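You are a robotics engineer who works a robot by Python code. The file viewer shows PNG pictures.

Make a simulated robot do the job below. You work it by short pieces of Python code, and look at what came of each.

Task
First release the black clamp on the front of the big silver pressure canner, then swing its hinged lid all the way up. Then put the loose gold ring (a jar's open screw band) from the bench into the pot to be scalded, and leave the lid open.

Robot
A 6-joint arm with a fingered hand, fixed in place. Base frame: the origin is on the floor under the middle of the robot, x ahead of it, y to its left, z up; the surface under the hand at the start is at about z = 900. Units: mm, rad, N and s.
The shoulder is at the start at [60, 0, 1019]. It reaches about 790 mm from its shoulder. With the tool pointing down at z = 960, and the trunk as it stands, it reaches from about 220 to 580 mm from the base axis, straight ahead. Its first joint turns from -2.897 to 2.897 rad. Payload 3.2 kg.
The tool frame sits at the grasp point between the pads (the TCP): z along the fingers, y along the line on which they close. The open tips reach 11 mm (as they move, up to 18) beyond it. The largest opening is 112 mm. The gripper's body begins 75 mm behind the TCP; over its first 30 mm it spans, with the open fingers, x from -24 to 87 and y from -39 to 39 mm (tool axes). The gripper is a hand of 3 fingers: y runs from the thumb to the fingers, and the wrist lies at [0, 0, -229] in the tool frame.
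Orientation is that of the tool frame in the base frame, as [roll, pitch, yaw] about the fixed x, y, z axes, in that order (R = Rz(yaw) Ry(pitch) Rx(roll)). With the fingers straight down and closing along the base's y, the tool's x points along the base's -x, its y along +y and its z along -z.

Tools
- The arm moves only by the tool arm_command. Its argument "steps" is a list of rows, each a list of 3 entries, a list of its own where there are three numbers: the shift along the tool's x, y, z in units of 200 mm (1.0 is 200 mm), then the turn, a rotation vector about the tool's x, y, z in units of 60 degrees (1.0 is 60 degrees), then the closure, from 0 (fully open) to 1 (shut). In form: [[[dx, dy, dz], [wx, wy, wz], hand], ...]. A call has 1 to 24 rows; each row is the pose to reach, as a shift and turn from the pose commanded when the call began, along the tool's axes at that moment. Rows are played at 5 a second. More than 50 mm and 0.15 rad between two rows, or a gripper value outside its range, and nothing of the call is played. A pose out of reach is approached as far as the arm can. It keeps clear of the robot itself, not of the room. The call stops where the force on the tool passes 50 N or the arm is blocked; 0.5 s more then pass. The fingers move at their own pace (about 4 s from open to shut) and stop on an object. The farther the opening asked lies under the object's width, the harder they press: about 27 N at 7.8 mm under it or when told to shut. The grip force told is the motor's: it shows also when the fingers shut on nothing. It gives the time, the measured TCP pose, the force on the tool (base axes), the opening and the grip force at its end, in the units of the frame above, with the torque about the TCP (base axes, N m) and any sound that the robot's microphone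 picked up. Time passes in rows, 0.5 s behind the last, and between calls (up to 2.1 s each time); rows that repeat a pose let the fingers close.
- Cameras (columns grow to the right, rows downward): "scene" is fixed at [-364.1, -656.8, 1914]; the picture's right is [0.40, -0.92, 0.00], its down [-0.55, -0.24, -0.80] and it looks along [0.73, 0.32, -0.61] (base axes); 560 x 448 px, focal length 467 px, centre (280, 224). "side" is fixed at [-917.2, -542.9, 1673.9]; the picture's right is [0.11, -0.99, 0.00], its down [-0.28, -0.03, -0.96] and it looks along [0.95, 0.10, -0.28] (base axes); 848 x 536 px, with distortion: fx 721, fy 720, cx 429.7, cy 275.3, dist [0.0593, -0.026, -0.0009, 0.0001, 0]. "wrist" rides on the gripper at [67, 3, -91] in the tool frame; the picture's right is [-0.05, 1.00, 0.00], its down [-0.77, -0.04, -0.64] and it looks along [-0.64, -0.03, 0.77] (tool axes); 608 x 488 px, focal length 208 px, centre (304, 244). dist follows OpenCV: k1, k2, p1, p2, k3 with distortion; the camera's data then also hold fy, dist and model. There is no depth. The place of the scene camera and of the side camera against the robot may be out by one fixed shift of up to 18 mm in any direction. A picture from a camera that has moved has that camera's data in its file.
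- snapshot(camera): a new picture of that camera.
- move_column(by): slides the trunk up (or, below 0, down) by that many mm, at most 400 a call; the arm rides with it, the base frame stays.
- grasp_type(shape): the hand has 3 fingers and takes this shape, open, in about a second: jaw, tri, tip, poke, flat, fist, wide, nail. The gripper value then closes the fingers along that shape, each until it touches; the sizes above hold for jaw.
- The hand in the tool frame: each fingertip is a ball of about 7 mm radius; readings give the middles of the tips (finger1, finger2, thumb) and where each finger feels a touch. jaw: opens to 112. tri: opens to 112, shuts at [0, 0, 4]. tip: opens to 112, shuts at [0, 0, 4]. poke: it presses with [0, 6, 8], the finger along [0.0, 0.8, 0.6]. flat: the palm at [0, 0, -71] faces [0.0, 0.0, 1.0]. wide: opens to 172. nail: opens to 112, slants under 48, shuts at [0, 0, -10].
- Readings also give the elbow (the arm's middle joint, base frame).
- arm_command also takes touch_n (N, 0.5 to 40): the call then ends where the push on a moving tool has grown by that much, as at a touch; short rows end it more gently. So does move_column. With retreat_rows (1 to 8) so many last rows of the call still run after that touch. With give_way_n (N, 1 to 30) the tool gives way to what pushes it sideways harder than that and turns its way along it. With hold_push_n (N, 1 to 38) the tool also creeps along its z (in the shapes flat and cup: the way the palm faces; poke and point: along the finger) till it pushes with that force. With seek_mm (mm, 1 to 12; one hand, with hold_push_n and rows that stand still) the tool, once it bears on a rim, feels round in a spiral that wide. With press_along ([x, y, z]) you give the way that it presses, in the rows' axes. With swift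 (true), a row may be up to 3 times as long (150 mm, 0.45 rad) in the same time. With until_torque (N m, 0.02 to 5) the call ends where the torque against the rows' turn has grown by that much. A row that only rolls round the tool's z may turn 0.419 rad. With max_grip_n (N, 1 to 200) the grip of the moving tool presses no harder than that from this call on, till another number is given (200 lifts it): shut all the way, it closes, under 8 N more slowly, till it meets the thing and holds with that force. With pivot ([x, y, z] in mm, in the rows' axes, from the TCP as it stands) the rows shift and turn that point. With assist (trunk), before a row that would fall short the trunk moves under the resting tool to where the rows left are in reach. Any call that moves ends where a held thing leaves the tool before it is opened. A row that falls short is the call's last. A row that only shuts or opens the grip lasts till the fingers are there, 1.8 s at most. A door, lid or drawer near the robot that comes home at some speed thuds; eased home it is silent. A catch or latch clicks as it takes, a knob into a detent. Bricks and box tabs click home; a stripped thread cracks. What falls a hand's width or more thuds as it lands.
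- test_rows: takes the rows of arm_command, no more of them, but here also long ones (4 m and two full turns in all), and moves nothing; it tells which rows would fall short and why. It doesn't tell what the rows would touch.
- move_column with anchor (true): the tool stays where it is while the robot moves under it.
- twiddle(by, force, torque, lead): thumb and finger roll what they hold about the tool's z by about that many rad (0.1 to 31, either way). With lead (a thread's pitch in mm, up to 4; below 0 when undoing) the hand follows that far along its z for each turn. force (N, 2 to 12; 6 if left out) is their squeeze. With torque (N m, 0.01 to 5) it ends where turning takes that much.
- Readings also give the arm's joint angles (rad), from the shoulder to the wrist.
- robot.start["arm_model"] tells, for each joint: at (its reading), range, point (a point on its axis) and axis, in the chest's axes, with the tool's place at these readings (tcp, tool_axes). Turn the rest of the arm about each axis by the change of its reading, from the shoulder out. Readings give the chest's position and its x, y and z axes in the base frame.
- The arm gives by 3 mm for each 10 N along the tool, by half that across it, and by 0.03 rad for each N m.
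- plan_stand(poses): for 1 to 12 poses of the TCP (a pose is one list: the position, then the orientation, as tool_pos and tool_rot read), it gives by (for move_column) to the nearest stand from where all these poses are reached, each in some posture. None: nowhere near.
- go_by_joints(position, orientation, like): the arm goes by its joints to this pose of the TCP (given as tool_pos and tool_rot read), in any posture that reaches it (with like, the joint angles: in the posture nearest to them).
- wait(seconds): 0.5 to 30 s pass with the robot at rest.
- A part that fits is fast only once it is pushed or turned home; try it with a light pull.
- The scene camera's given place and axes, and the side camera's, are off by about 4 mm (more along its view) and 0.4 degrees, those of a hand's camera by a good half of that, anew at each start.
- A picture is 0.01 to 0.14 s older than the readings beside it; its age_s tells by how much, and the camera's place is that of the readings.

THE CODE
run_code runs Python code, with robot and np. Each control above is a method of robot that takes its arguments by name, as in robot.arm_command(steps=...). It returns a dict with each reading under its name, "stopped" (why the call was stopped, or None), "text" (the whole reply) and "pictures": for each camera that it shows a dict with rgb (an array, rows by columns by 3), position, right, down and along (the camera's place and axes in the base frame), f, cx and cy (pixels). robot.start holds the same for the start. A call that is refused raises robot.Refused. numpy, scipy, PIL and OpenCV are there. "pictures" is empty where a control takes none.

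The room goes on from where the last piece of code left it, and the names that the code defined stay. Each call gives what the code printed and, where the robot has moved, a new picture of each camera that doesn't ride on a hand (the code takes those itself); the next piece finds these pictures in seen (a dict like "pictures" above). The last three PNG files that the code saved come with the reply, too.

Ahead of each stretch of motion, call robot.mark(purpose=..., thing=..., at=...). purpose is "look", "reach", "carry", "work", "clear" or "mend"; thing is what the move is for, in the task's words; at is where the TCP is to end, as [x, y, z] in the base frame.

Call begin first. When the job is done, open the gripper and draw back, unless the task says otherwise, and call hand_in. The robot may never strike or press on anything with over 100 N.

Request:
begin()

```text
The code runs in /workdir/runs/start0.
t: 0.0
tool_pos: [376.2, -79.2, 1023.8]
tool_rot: [-3.141, -0.001, 3.14]
wrist_force: [0.1, -0.3, -0.4]
ft_torque: [-0.01, 0.02, -0.04]
gripper_width: 112.1
gripper_force: 0.1
shape: jaw
fingertips: [[11.1, 62.3, 5.2], [-9.7, 61.8, 5.2], [-0.5, -62.7, 4.1]]
joint angles: [0.246, 0.117, 0.0, 1.794, -0.421, 1.459, -2.238]
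elbow: [125.9, -16.7, 1307.9]
trunk travel left (down, up): [-502.0, 88.0]
chest position: [0.3, 0.1, 1019.0]
chest axes: [[1.0, 0.0, 0.0], [0.0, 1.0, -0.0001], [0.0, 0.0001, 1.0]]
at 0 s; pictures: scene, side
```

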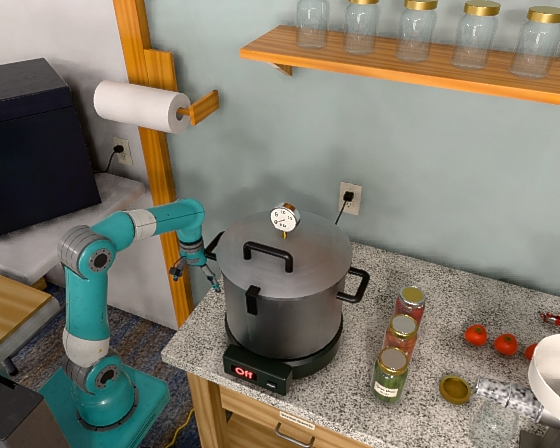

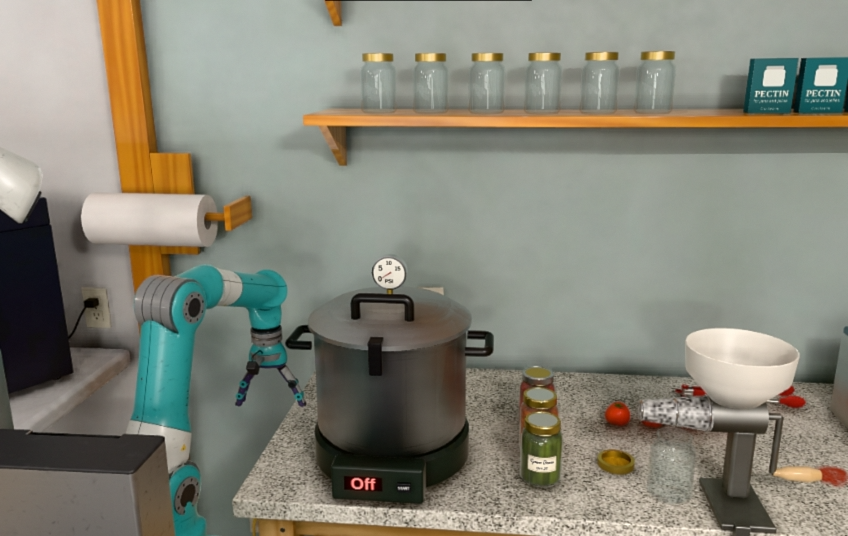

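```python
import numpy as np, cv2
from PIL import Image
s=robot.start
print(s.keys())
print(s['arm_model'])
for k,v in s['pictures'].items():
    print(k,{a:b for a,b in v.items() if a!='rgb'})
def crop(p,box,scale,name):
    im=Image.fromarray(p['rgb']).crop(box)
    im=im.resize((im.width*scale,im.height*scale),Image.LANCZOS); im.save(name)
crop(s['pictures']['scene'],(180,180,400,410),5,'a.png')
crop(s['pictures']['side'],(270,240,510,520),4,'b.png')
w=robot.snapshot(camera='wrist')
print({a:b for a,b in w['pictures']['wrist'].items() if a!='rgb'})
Image.fromarray(w['pictures']['wrist']['rgb']).resize((1216,976),Image.LANCZOS).save('c.png')
```

```text
dict_keys(['stopped', 'text', 't', 'tool_pos', 'tool_rot', 'wrist_force', 'ft_torque', 'gripper_width', 'gripper_force', 'shape', 'fingertips', 'joint angles', 'elbow', 'trunk travel left (down, up)', 'chest position', 'chest axes', 'pictures', 'arm_model'])
{'at': [0.24662, 0.11764, 0.0, 1.79367, -0.42045, 1.45892, -2.23786], 'range': [[-2.86234, 2.86234], [-1.46608, 2.05949], [0.0, 0.0], [0.03491, 2.56563], [-2.86234, 2.86234], [-2.86234, 2.86234], [-3.00197, 3.00197]], 'point': [[60.0, 0.0, -152.2], [60.0, -0.1, 0.1], [70.1, -2.6, 88.2], [126.3, -16.8, 289.8], [213.7, -38.8, 293.9], [376.1, -79.7, 234.5], [376.1, -79.6, 164.5]], 'axis': [[0.0, 0.0001, -1.0], [0.2442, 0.9697, 0.0], [0.0, 0.0, 0.0], [0.2442, 0.9697, 0.0], [0.9141, -0.2302, -0.3339], [0.5358, 0.6803, -0.5001], [0.0, 0.0001, -1.0]], 'slides': [False, False, False, False, False, False, False], 'tcp': [376.1, -79.6, 5.8], 'tool_axes': [[-1.0, 0.0, 0.0], [0.0, 1.0, 0.0001], [0.0, 0.0001, -1.0]]}
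scene {'position': array([-364.1, -656.8, 1914. ]), 'right': array([ 0.4008, -0.9162,  0.    ]), 'down': array([-0.5543, -0.2425, -0.7962]), 'along': array([ 0.7294,  0.3191, -0.6051]), 'f': 466.7, 'cx': 280.0, 'cy': 224.0, 'age_s': 0.019}
wrist {'position': array([ 308.8,  -74. , 1114.6]), 'right': array([4.660e-02, 9.989e-01, 2.000e-04]), 'down': array([ 0.7699, -0.036 ,  0.6372]), 'along': array([ 0.6365, -0.0295, -0.7708]), 'f': 208.4, 'cx': 304.0, 'cy': 244.0, 'age_s': 0.03}
side {'position': array([-917.2, -542.9, 1673.9]), 'right': array([ 0.107 , -0.9943,  0.    ]), 'down': array([-0.2785, -0.03  , -0.96  ]), 'along': array([ 0.9544,  0.1027, -0.2801]), 'f': 721.0, 'cx': 429.7, 'cy': 275.3, 'fy': 720.0, 'dist': array([ 0.0593, -0.026 , -0.0009,  0.0001,  0.    ]), 'model': 'radial', 'age_s': 0.038}
{'position': array([ 308.8,  -74. , 1114.6]), 'right': array([4.660e-02, 9.989e-01, 2.000e-04]), 'down': array([ 0.7699, -0.036 ,  0.6372]), 'along': array([ 0.6365, -0.0295, -0.7708]), 'f': 208.4, 'cx': 304.0, 'cy': 244.0, 'age_s': 0.03}
at 0 s; pictures: a.png, b.png, c.png
```

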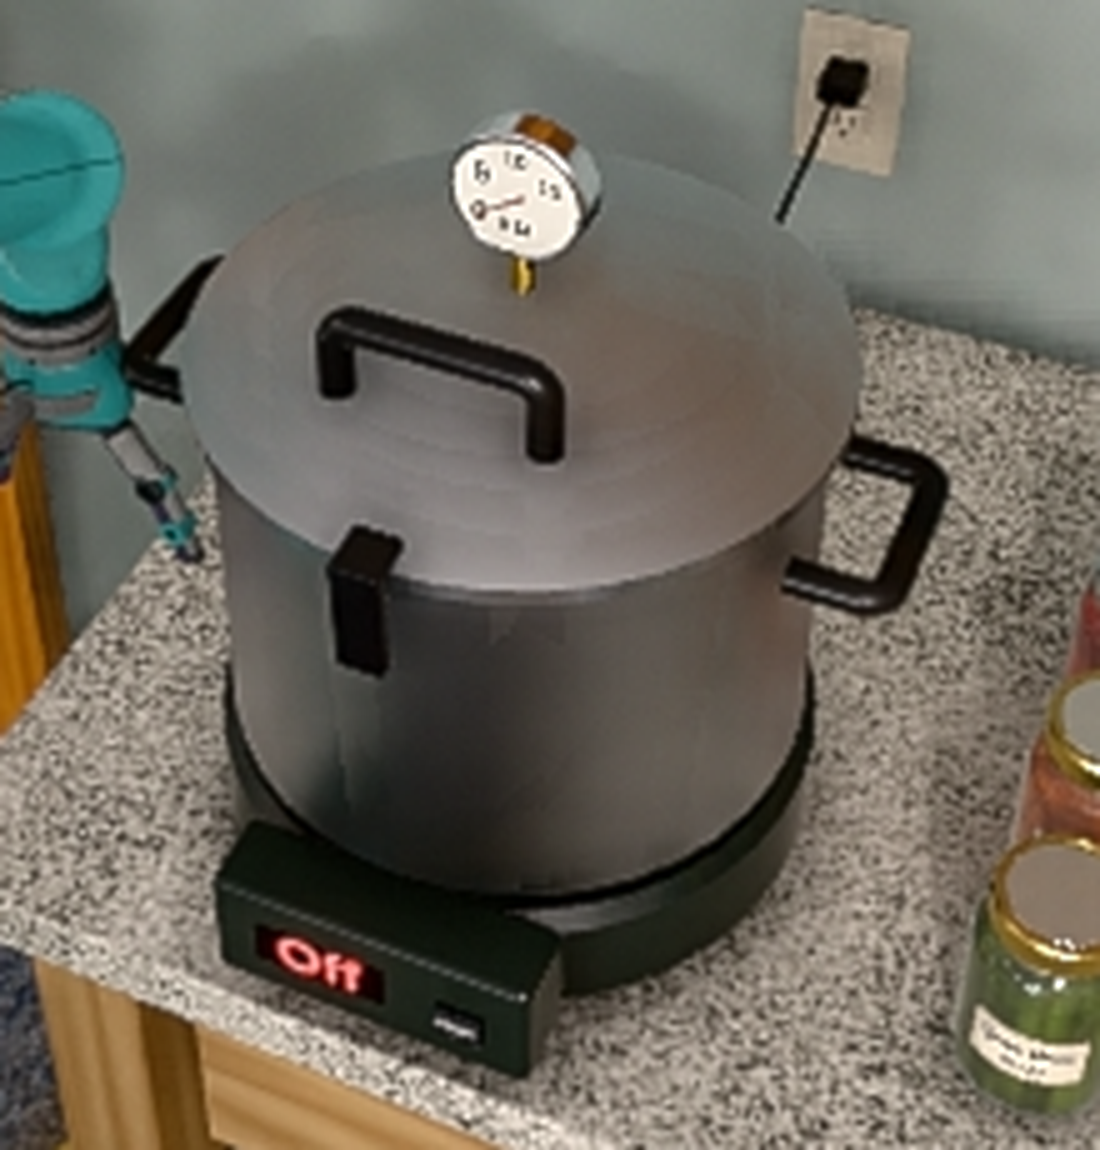

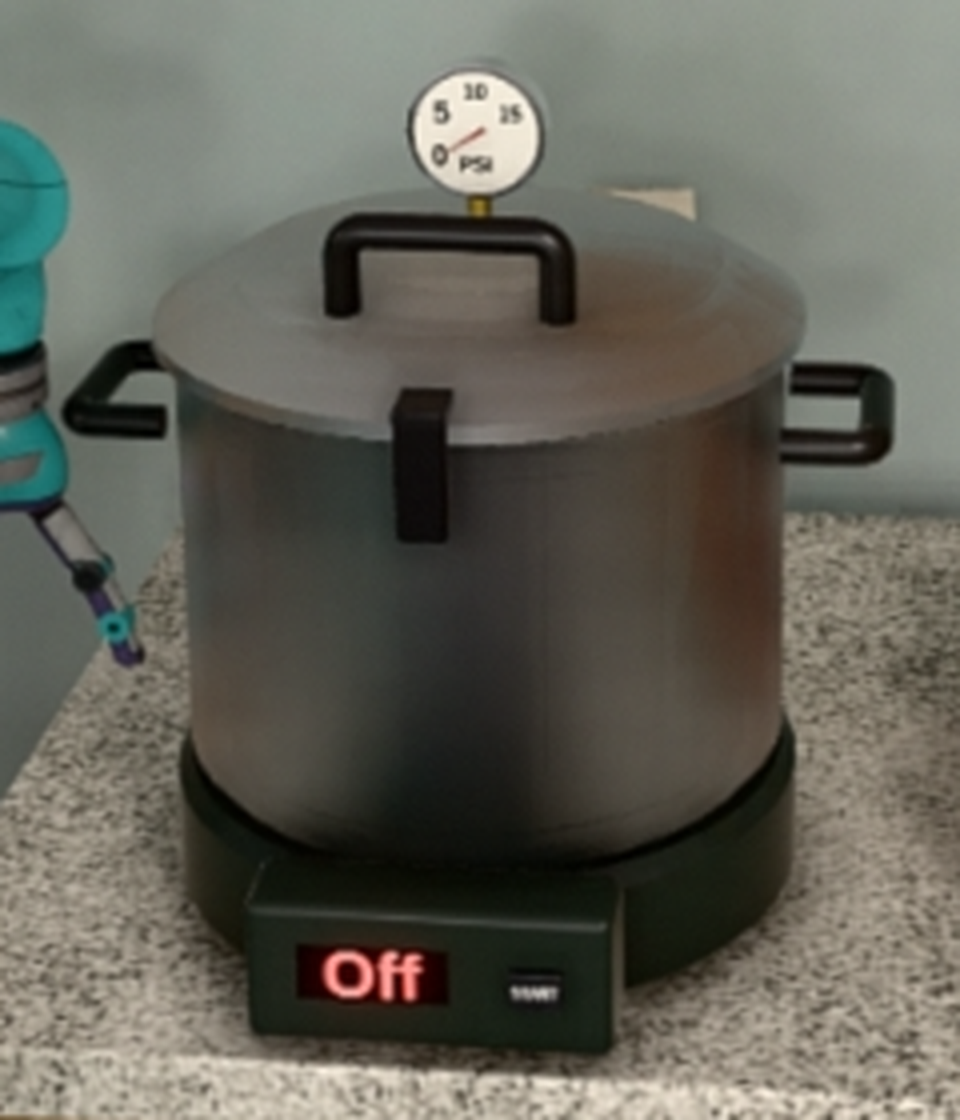

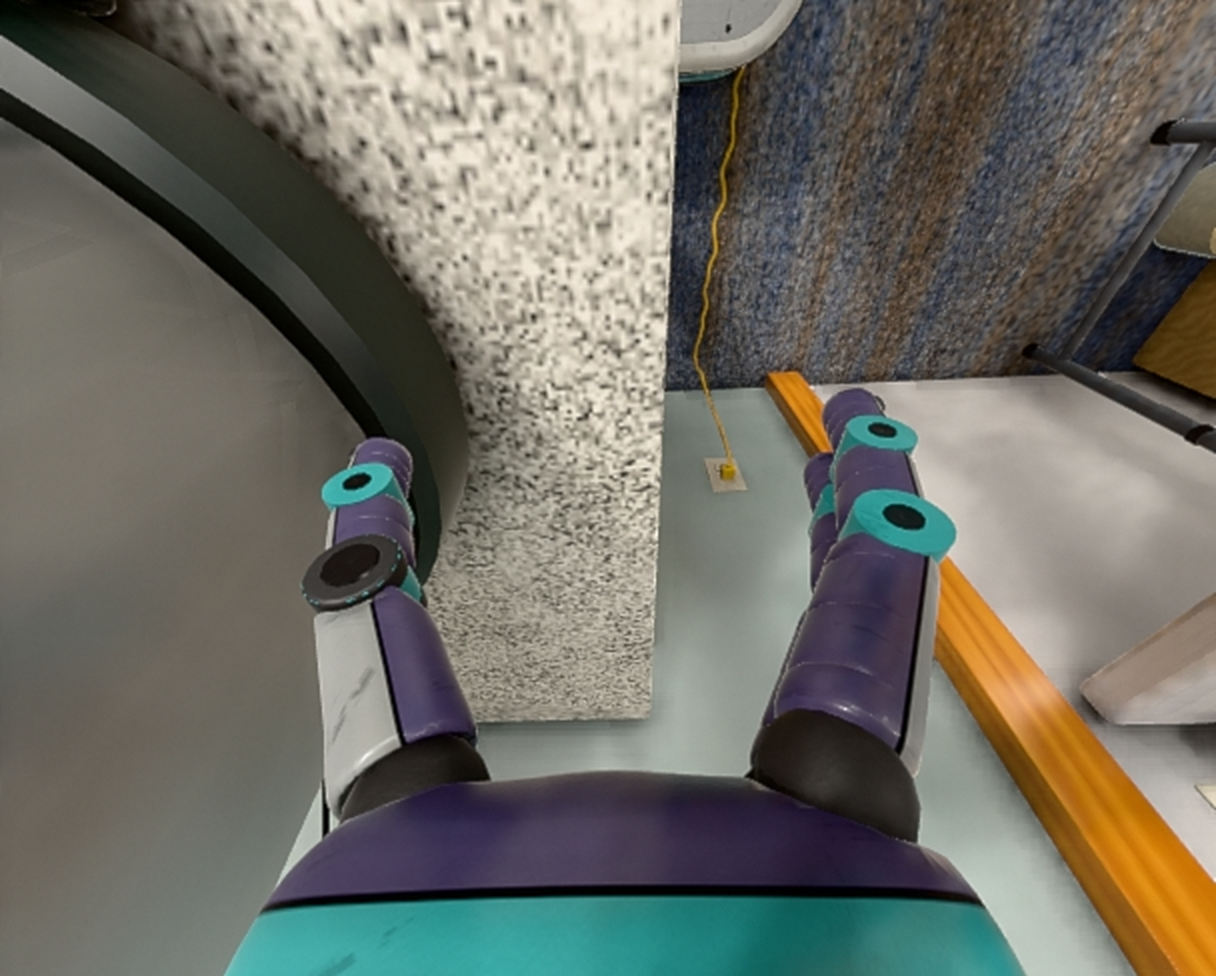

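```python
from scipy.spatial.transform import Rotation as Rot
from scipy.optimize import least_squares
P0=s['pictures']
def ray(p,u,v):
    if 'dist' in p:
        K=np.array([[p['f'],0,p['cx']],[0,p.get('fy',p['f']),p['cy']],[0,0,1]])
        x,y=cv2.undistortPoints(np.array([[[u,v]]],float),K,np.array(p['dist']))[0,0]
    else:
        x=(u-p['cx'])/p['f'];y=(v-p['cy'])/p['f']
    d=x*p['right']+y*p['down']+p['along']
    return np.array(p['position'],float),d/np.linalg.norm(d)
def proj(p,X):
    d=np.array(X,float)-p['position']
    x=d@p['right']/(d@p['along']);y=d@p['down']/(d@p['along'])
    if 'dist' in p:
        k1,k2,p1,p2,k3=p['dist'];r2=x*x+y*y
        f=1+k1*r2+k2*r2**2+k3*r2**3
        x,y=x*f+2*p1*x*y+p2*(r2+2*x*x),y*f+p1*(r2+2*y*y)+2*p2*x*y
    return np.array([p['cx']+p['f']*x,p['cy']+p.get('fy',p['f'])*y]).T
def tri(*obs):
    A=np.zeros((3,3));b=np.zeros(3);rs=[]
    for p,u,v in obs:
        o,d=ray(p,u,v);M=np.eye(3)-np.outer(d,d);A+=M;b+=M@o;rs.append((o,M))
    X=np.linalg.solve(A,b)
    return X.round(1),[round(float(np.linalg.norm(M@(X-o))),1) for o,M in rs]
def onz(p,u,v,z):
    o,d=ray(p,u,v);return (o+d*(z-o[2])/d[2]).round(1)
sc,sd=P0['scene'],P0['side']
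A=lambda x,y:(sc,180+x/5,180+y/5)
B=lambda x,y:(sd,270+x/4,240+y/4)
print('gauge',tri(A(522,200),B(476,133)))
print('handle L foot',tri(A(338,390),B(342,312)))
print('handle R foot',tri(A(546,455),B(558,319)))
print('handle top mid',tri(A(440,348),B(450,233)))
print('clamp top back L',tri(A(356,526),B(402,389)))
print('clamp top back R',tri(A(404,540),B(453,390)))
print('clamp top front L',tri(A(329,568),B(392,421)))
print('clamp top front R',tri(A(379,583),B(444,423)))
print('clamp bot L',tri(A(337,660),B(397,541)))
print('clamp bot R',tri(A(383,676),B(446,543)))
print('thumb tip',tri(A(190,550),B(128,654)))
R0=Rot.from_euler('xyz',s['tool_rot']).as_matrix()
for t in s['fingertips']:
    X=np.array(s['tool_pos'])+R0@np.array(t);print(X,proj(sc,X),proj(sd,X))
print('ring',tri((sc,455,388),(sd,616,460)))
crop(sc,(140,190,240,310),9,'a.png')
crop(sd,(210,260,330,420),7,'b.png')
crop(sc,(360,270,560,448),6,'c.png')
```

```text
gauge (array([ 416.7, -322.8, 1282.5]), [3.6, 3.6])
handle L foot (array([ 329.4, -271.8, 1219.6]), [2.4, 2.4])
handle R foot (array([ 325.9, -374.2, 1221.3]), [2.8, 2.8])
handle top mid (array([ 331.1, -322.7, 1259.8]), [1.8, 1.8])
clamp top back L (array([ 266.3, -311.7, 1207.2]), [2.3, 2.3])
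clamp top back R (array([ 266.5, -334.5, 1207.7]), [2.2, 2.2])
clamp top front L (array([ 244.6, -310.4, 1201. ]), [1.4, 1.4])
clamp top front R (array([ 245.5, -333.3, 1200.6]), [1.5, 1.5])
clamp bot L (array([ 245.2, -311.1, 1143.6]), [1.4, 1.4])
clamp bot R (array([ 245. , -333.4, 1143.8]), [1.6, 1.6])
thumb tip (array([ 391.4, -141.4, 1007.7]), [1.8, 1.8])
[ 365.19400006  -16.88548497 1018.57418121] [172.63837411 280.0606743 ] [238.36707447 402.1157086 ]
[ 385.99316725  -17.41861141 1018.55367754] [177.07027501 275.3009154 ] [242.3207568  397.57846898]
[ 376.59607309 -141.9031292  1019.73666213] [214.48161226 290.15702804] [300.6835881  401.80935583]
ring (array([ 417.7, -779.7,  904.5]), [2.2, 2.2])
at 0 s; pictures: a.png, b.png, c.png
```

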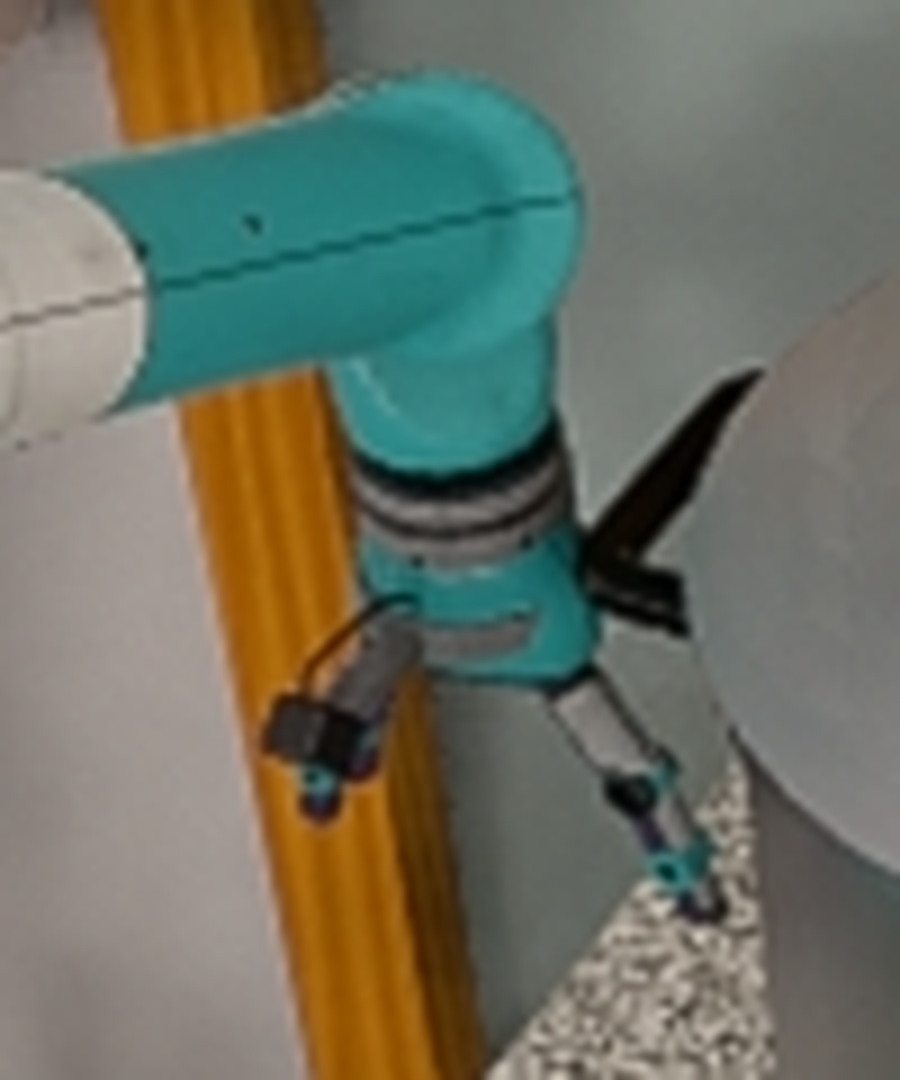

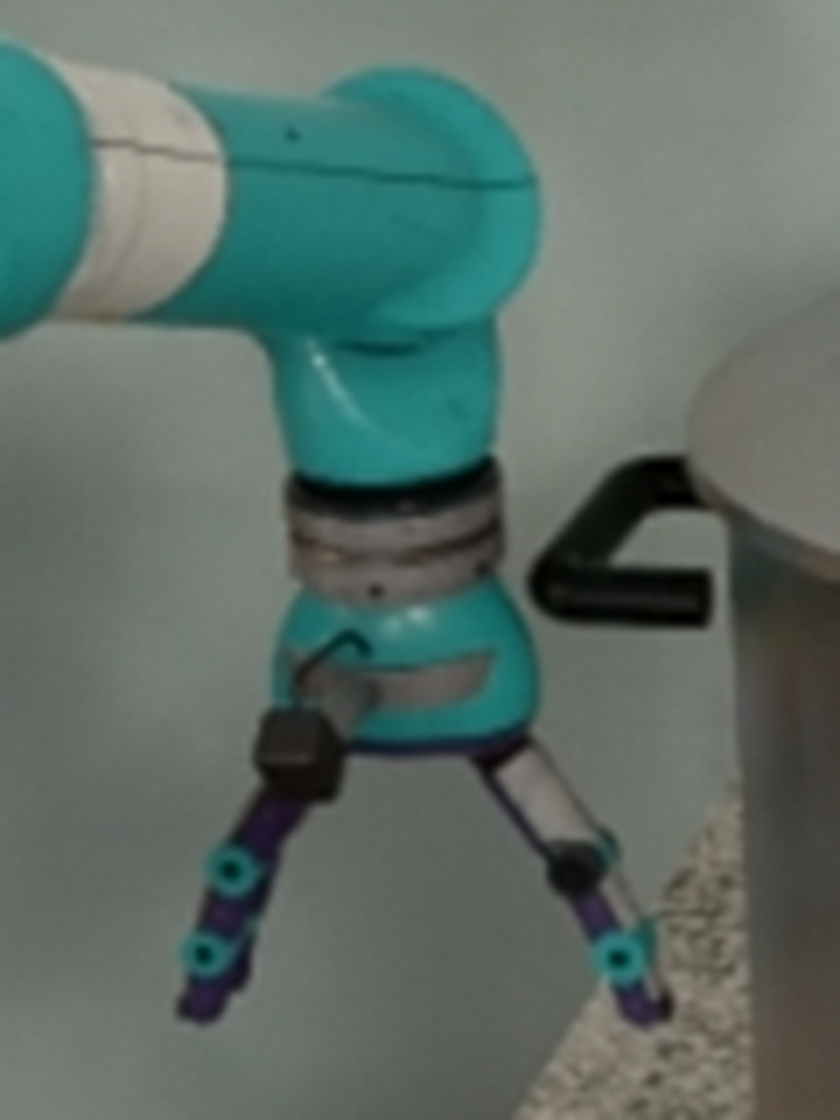

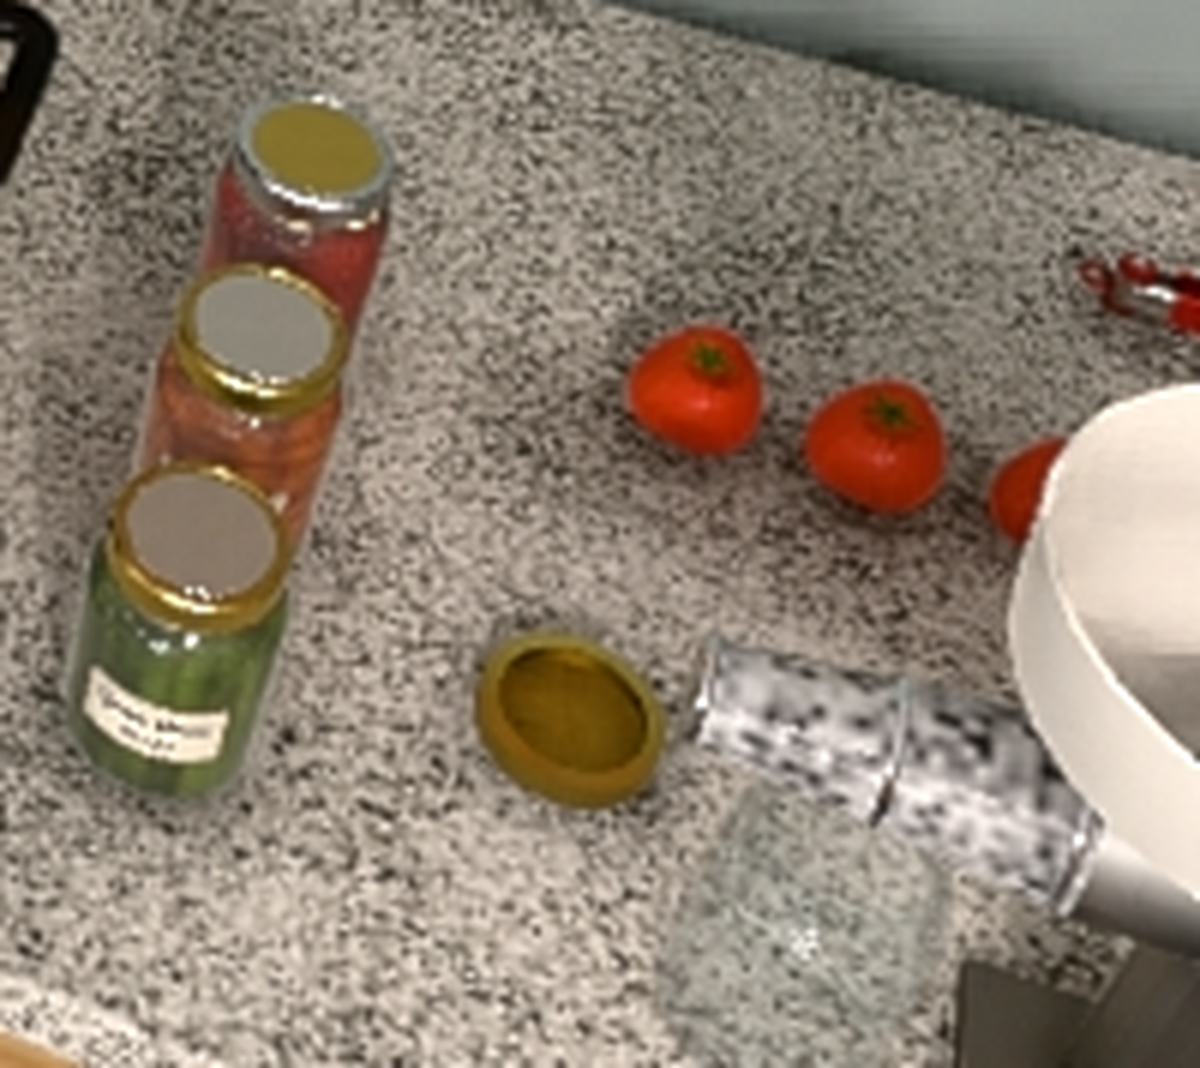

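```python
crop(sc,(140,180,560,448),3,'a.png')
crop(sd,(220,300,848,536),2,'b.png')
crop(sd,(490,340,720,536),5,'c.png')
```

```text
at 0 s; pictures: a.png, b.png, c.png
```

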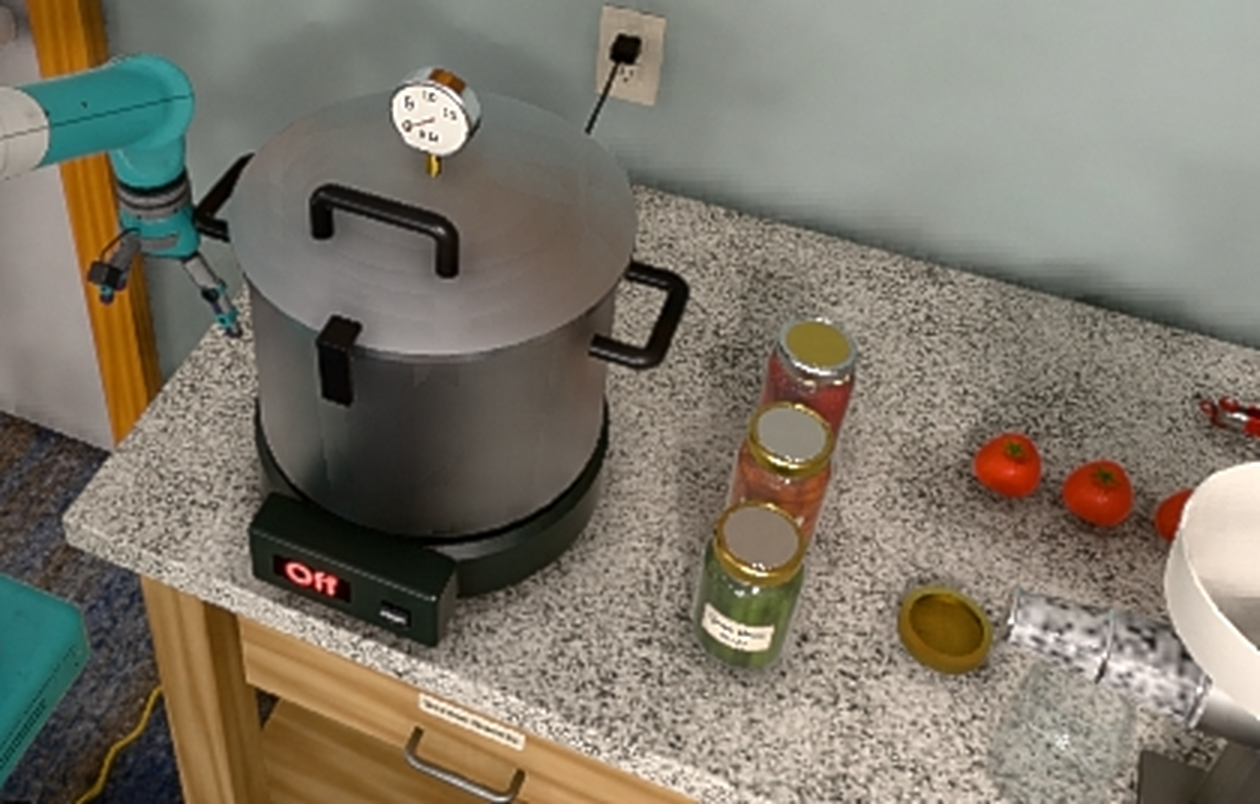

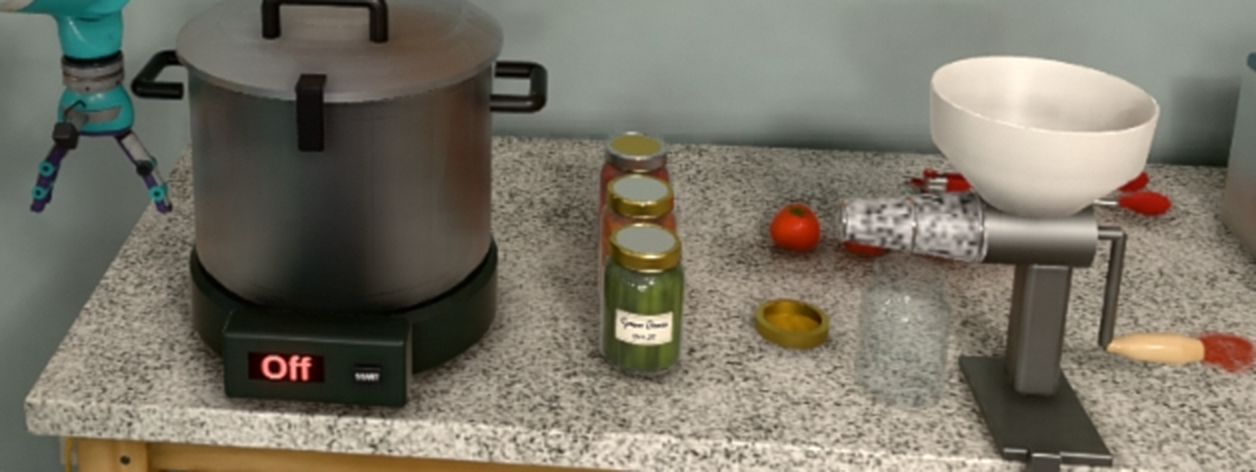

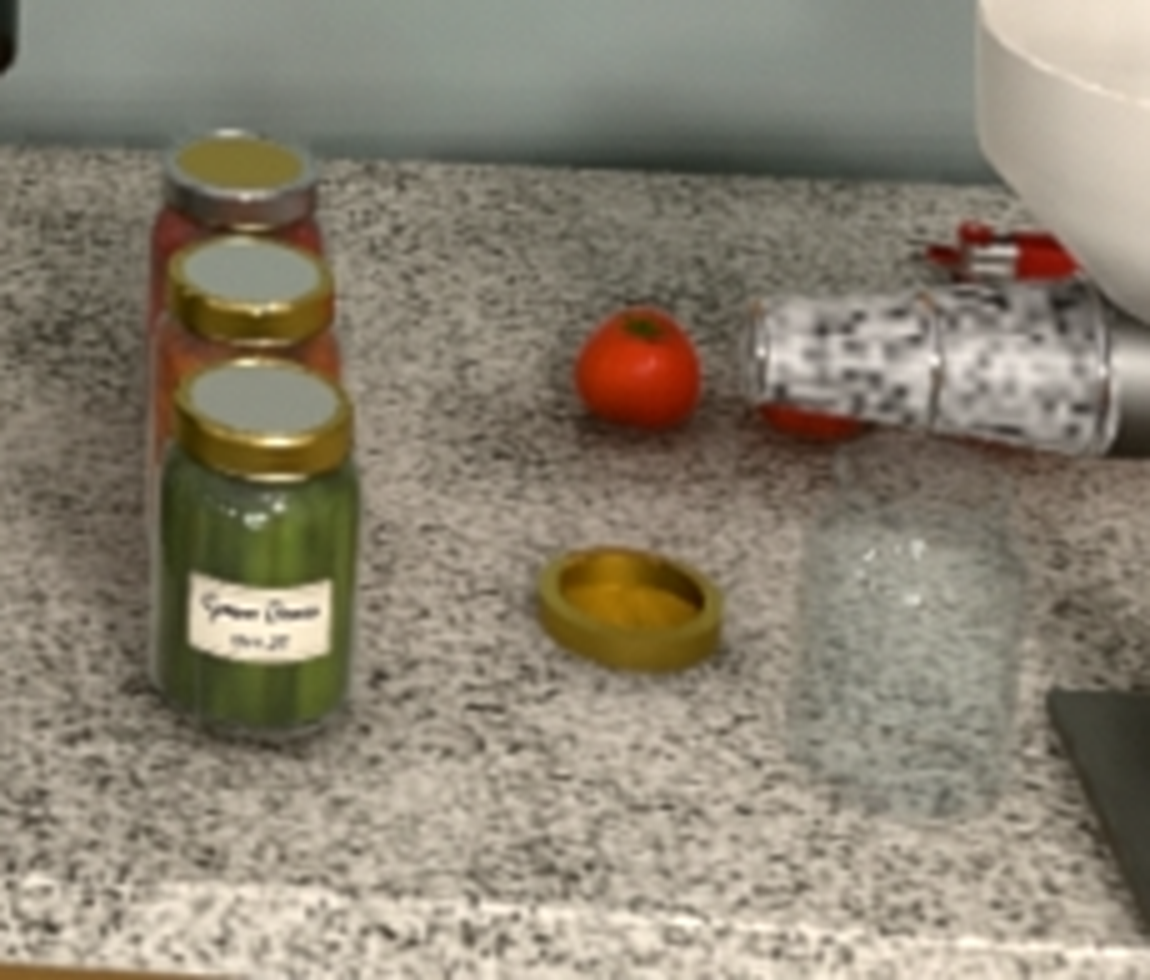

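```python
tips0=[np.array(s['tool_pos'])+R0@np.array(t) for t in s['fingertips']]
cal={'scene':[(tips0[0],(175.5,278.9)),(tips0[1],(179.8,274.4)),(tips0[2],(218.1,290.3))],
     'side':[(tips0[0],(238.6,403.3)),(tips0[1],(242.9,399.3)),(tips0[2],(301.9,403.3))]}
corr={}
def app(p,x):
    q=dict(p);Rm=Rot.from_rotvec(x[3:]).as_matrix()
    q['position']=np.array(p['position'])+x[:3]
    for k in('right','down','along'):q[k]=Rm@np.array(p[k])
    return q
pairs=[(A(522,200),B(476,133)),(A(338,390),B(342,312)),(A(546,455),B(558,319)),(A(329,568),B(392,421)),(A(383,676),B(446,543)),((sc,455,388),(sd,616,460))]
pairs=[(a[1:],b[1:]) for a,b in pairs]
def calib():
    def res(x):
        a=app(P0['scene'],np.r_[x[0:3]+x[12:15],x[3:6]]);b=app(P0['side'],np.r_[x[6:9]+x[12:15],x[9:12]])
        r=[]
        for X,uv in cal['scene']: r+=list((proj(a,X)-uv)/0.5)
        for X,uv in cal['side']: r+=list((proj(b,X)-uv)/0.5)
        for ua,ub in pairs:
            o1,d1=ray(a,*ua);o2,d2=ray(b,*ub);n=np.cross(d1,d2);r.append((o1-o2)@n/np.linalg.norm(n)/1.5)
        r+=list(x[0:3]/3)+list(x[6:9]/3)+list(x[3:6]/0.005)+list(x[9:12]/0.005)+list(x[12:15]/8)
        return np.array(r)
    o=least_squares(res,np.zeros(15),x_scale=[1]*3+[.001]*3+[1]*3+[.001]*3+[1]*3);x=o.x
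    corr['scene']=np.r_[x[0:3]+x[12:15],x[3:6]];corr['side']=np.r_[x[6:9]+x[12:15],x[9:12]]
    print(corr,o.fun.round(1))
calib()
sc=app(P0['scene'],corr['scene']);sd=app(P0['side'],corr['side'])
print('gauge',tri(A(522,200),B(476,133)))
print('handle L foot',tri(A(338,390),B(342,312)))
print('handle R foot',tri(A(546,455),B(558,319)))
print('handle top mid',tri(A(440,348),B(450,233)))
print('clamp top back L',tri(A(356,526),B(402,389)))
print('clamp top back R',tri(A(404,540),B(453,390)))
print('clamp top front L',tri(A(329,568),B(392,421)))
print('clamp top front R',tri(A(379,583),B(444,423)))
print('clamp bot L',tri(A(337,660),B(397,541)))
print('clamp bot R',tri(A(383,676),B(446,543)))
print('cap',tri((sc,455,388),(sd,616,460)))
def ortho(p,z=900,x0=150,x1=850,y0=-900,y1=50,res=1.0):
    xs=np.arange(x1,x0,-res);ys=np.arange(y1,y0,-res)
    X,Y=np.meshgrid(xs,ys,indexing='ij');Pt=np.stack([X.ravel(),Y.ravel(),np.full(X.size,z)],1)
    uv=proj(p,Pt)-0.5
    uv[((Pt-p['position'])@p['along'])<=0]=-10
    im=cv2.remap(p['rgb'],uv[:,0].reshape(X.shape).astype('f4'),uv[:,1].reshape(X.shape).astype('f4'),cv2.INTER_CUBIC)
    st=100 if res>=.5 else 20
    for x in range(int(np.ceil(x0/st)*st),x1,st):
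        r=int((x1-x)/res);cv2.line(im,(0,r),(12,r),(255,0,0),1);cv2.putText(im,str(x),(14,r+4),0,.4,(255,0,0),1)
    for y in range(int(np.ceil(y0/st)*st),y1,st):
        c=int((y1-y)/res);cv2.line(im,(c,0),(c,12),(255,0,0),1);cv2.putText(im,str(y),(c-15,24),0,.4,(255,0,0),1)
    return im
w0=w['pictures']['wrist']
Image.fromarray(ortho(sc)).save('a.png');Image.fromarray(ortho(sd)).save('b.png');Image.fromarray(ortho(w0)).save('c.png')
```

```text
{'scene': array([ 1.97110223e+00,  8.01900521e+00, -1.26185506e+00, -3.58938752e-03,
        7.86057242e-04,  5.65249683e-03]), 'side': array([ 4.04923601e+00,  6.51225288e+00, -1.72610535e+00,  2.61002727e-03,
       -4.04919859e-04, -3.69969919e-03])} [ 0.3  0.9  0.6  0.4 -1.  -1.1  0.7  0.7 -0.1 -0.4 -0.7 -0.4  1.   0.2
  0.4 -0.7 -0.3 -0.3 -0.3  0.4  0.   0.4 -0.1 -0.1 -0.7  0.2  1.1  0.5
 -0.1 -0.7  0.4  0.8 -0.2]
gauge (array([ 403.9, -320.6, 1288.4]), [0.7, 0.7])
handle L foot (array([ 318. , -270.3, 1226.1]), [0.1, 0.1])
handle R foot (array([ 316.8, -370.7, 1226.5]), [0.3, 0.3])
handle top mid (array([ 320.5, -320.2, 1265.4]), [0.6, 0.6])
clamp top back L (array([ 257.3, -309.2, 1213. ]), [0.3, 0.3])
clamp top back R (array([ 257.8, -331.6, 1213.2]), [0.1, 0.1])
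clamp top front L (array([ 235.9, -307.9, 1206.7]), [0.5, 0.5])
clamp top front R (array([ 237.3, -330.4, 1206.1]), [0.5, 0.5])
clamp bot L (array([ 236.8, -308.6, 1149.9]), [0.4, 0.4])
clamp bot R (array([ 236.9, -330.4, 1149.7]), [0.2, 0.2])
cap (array([ 417.5, -773. ,  905.2]), [0.2, 0.2])
at 0 s; pictures: a.png, b.png, c.png
```

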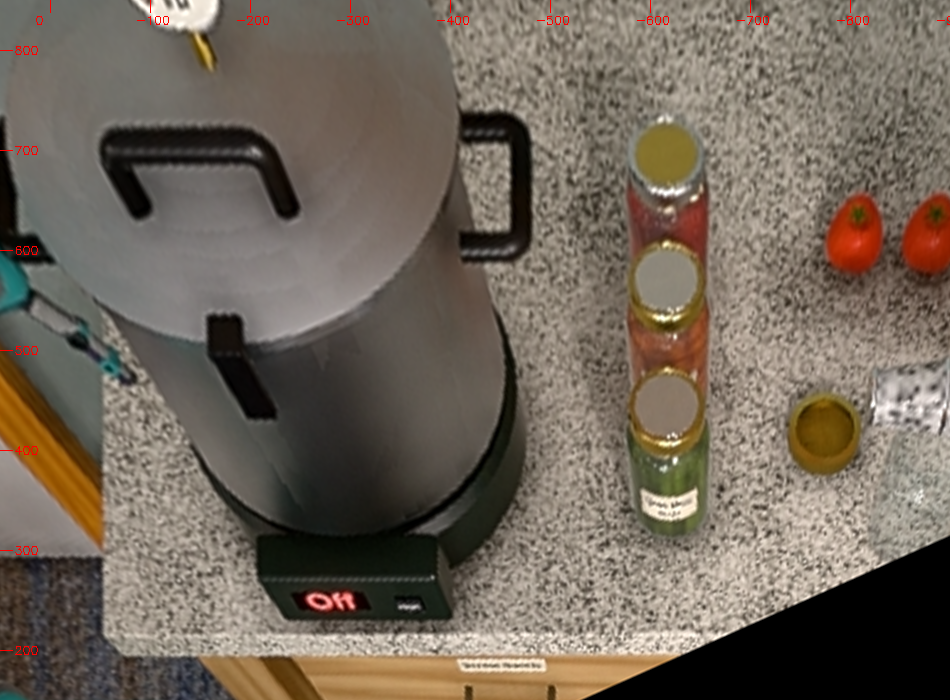

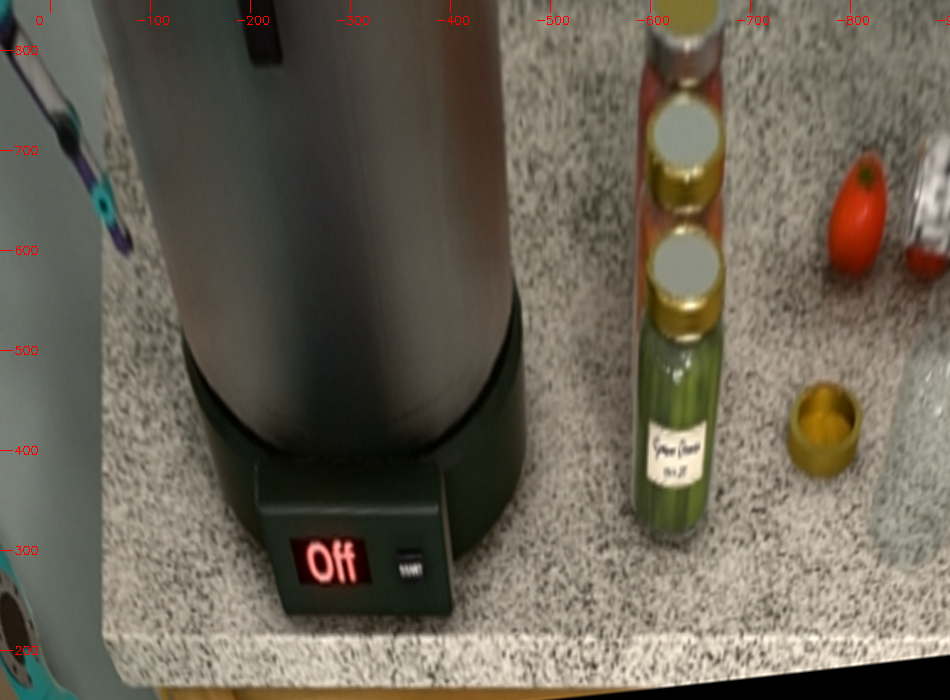

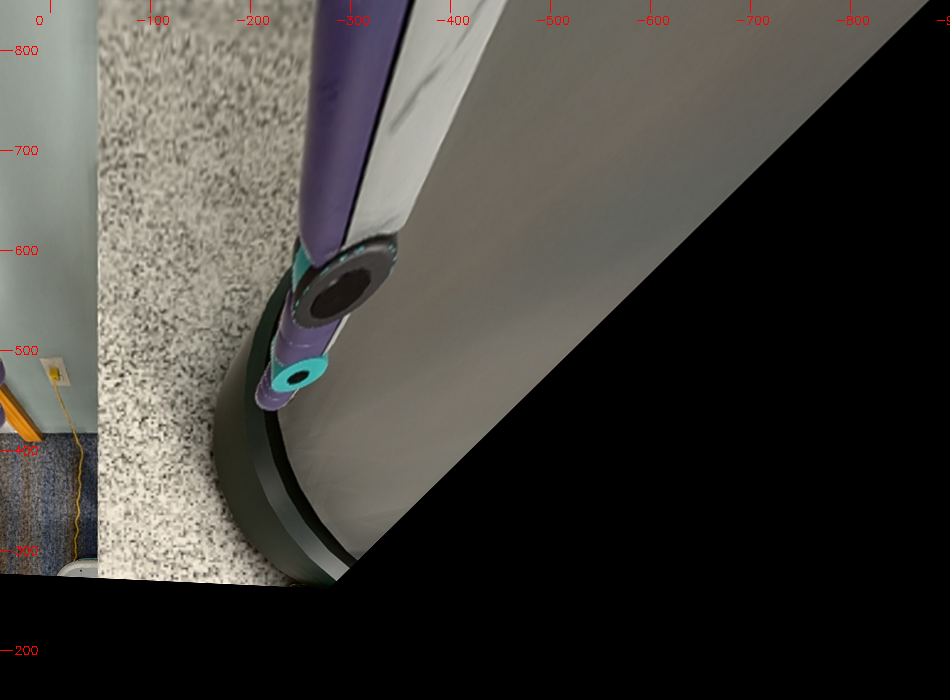

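```python
crop(sc,(0,150,240,448),4,'a.png')
crop(sd,(0,280,330,536),4,'b.png')
crop(w0,(0,0,360,380),3,'c.png')
print(proj(sc,[60,0,1019]),proj(sd,[60,0,1019]))
print(s['text'])
```

```text
[ 92.79709925 363.2473145 ] [159.83467237 488.99256894]
t: 0.0
tool_pos: [376.2, -79.2, 1023.8]
tool_rot: [-3.141, -0.001, 3.14]
wrist_force: [0.1, -0.3, -0.4]
ft_torque: [-0.01, 0.02, -0.04]
gripper_width: 112.1
gripper_force: 0.1
shape: jaw
fingertips: [[11.1, 62.3, 5.2], [-9.7, 61.8, 5.2], [-0.5, -62.7, 4.1]]
joint angles: [0.246, 0.117, 0.0, 1.794, -0.421, 1.459, -2.238]
elbow: [125.9, -16.7, 1307.9]
trunk travel left (down, up): [-502.0, 88.0]
chest position: [0.3, 0.1, 1019.0]
chest axes: [[1.0, 0.0, 0.0], [0.0, 1.0, -0.0001], [0.0, 0.0001, 1.0]]
at 0 s; pictures: a.png, b.png, c.png
```

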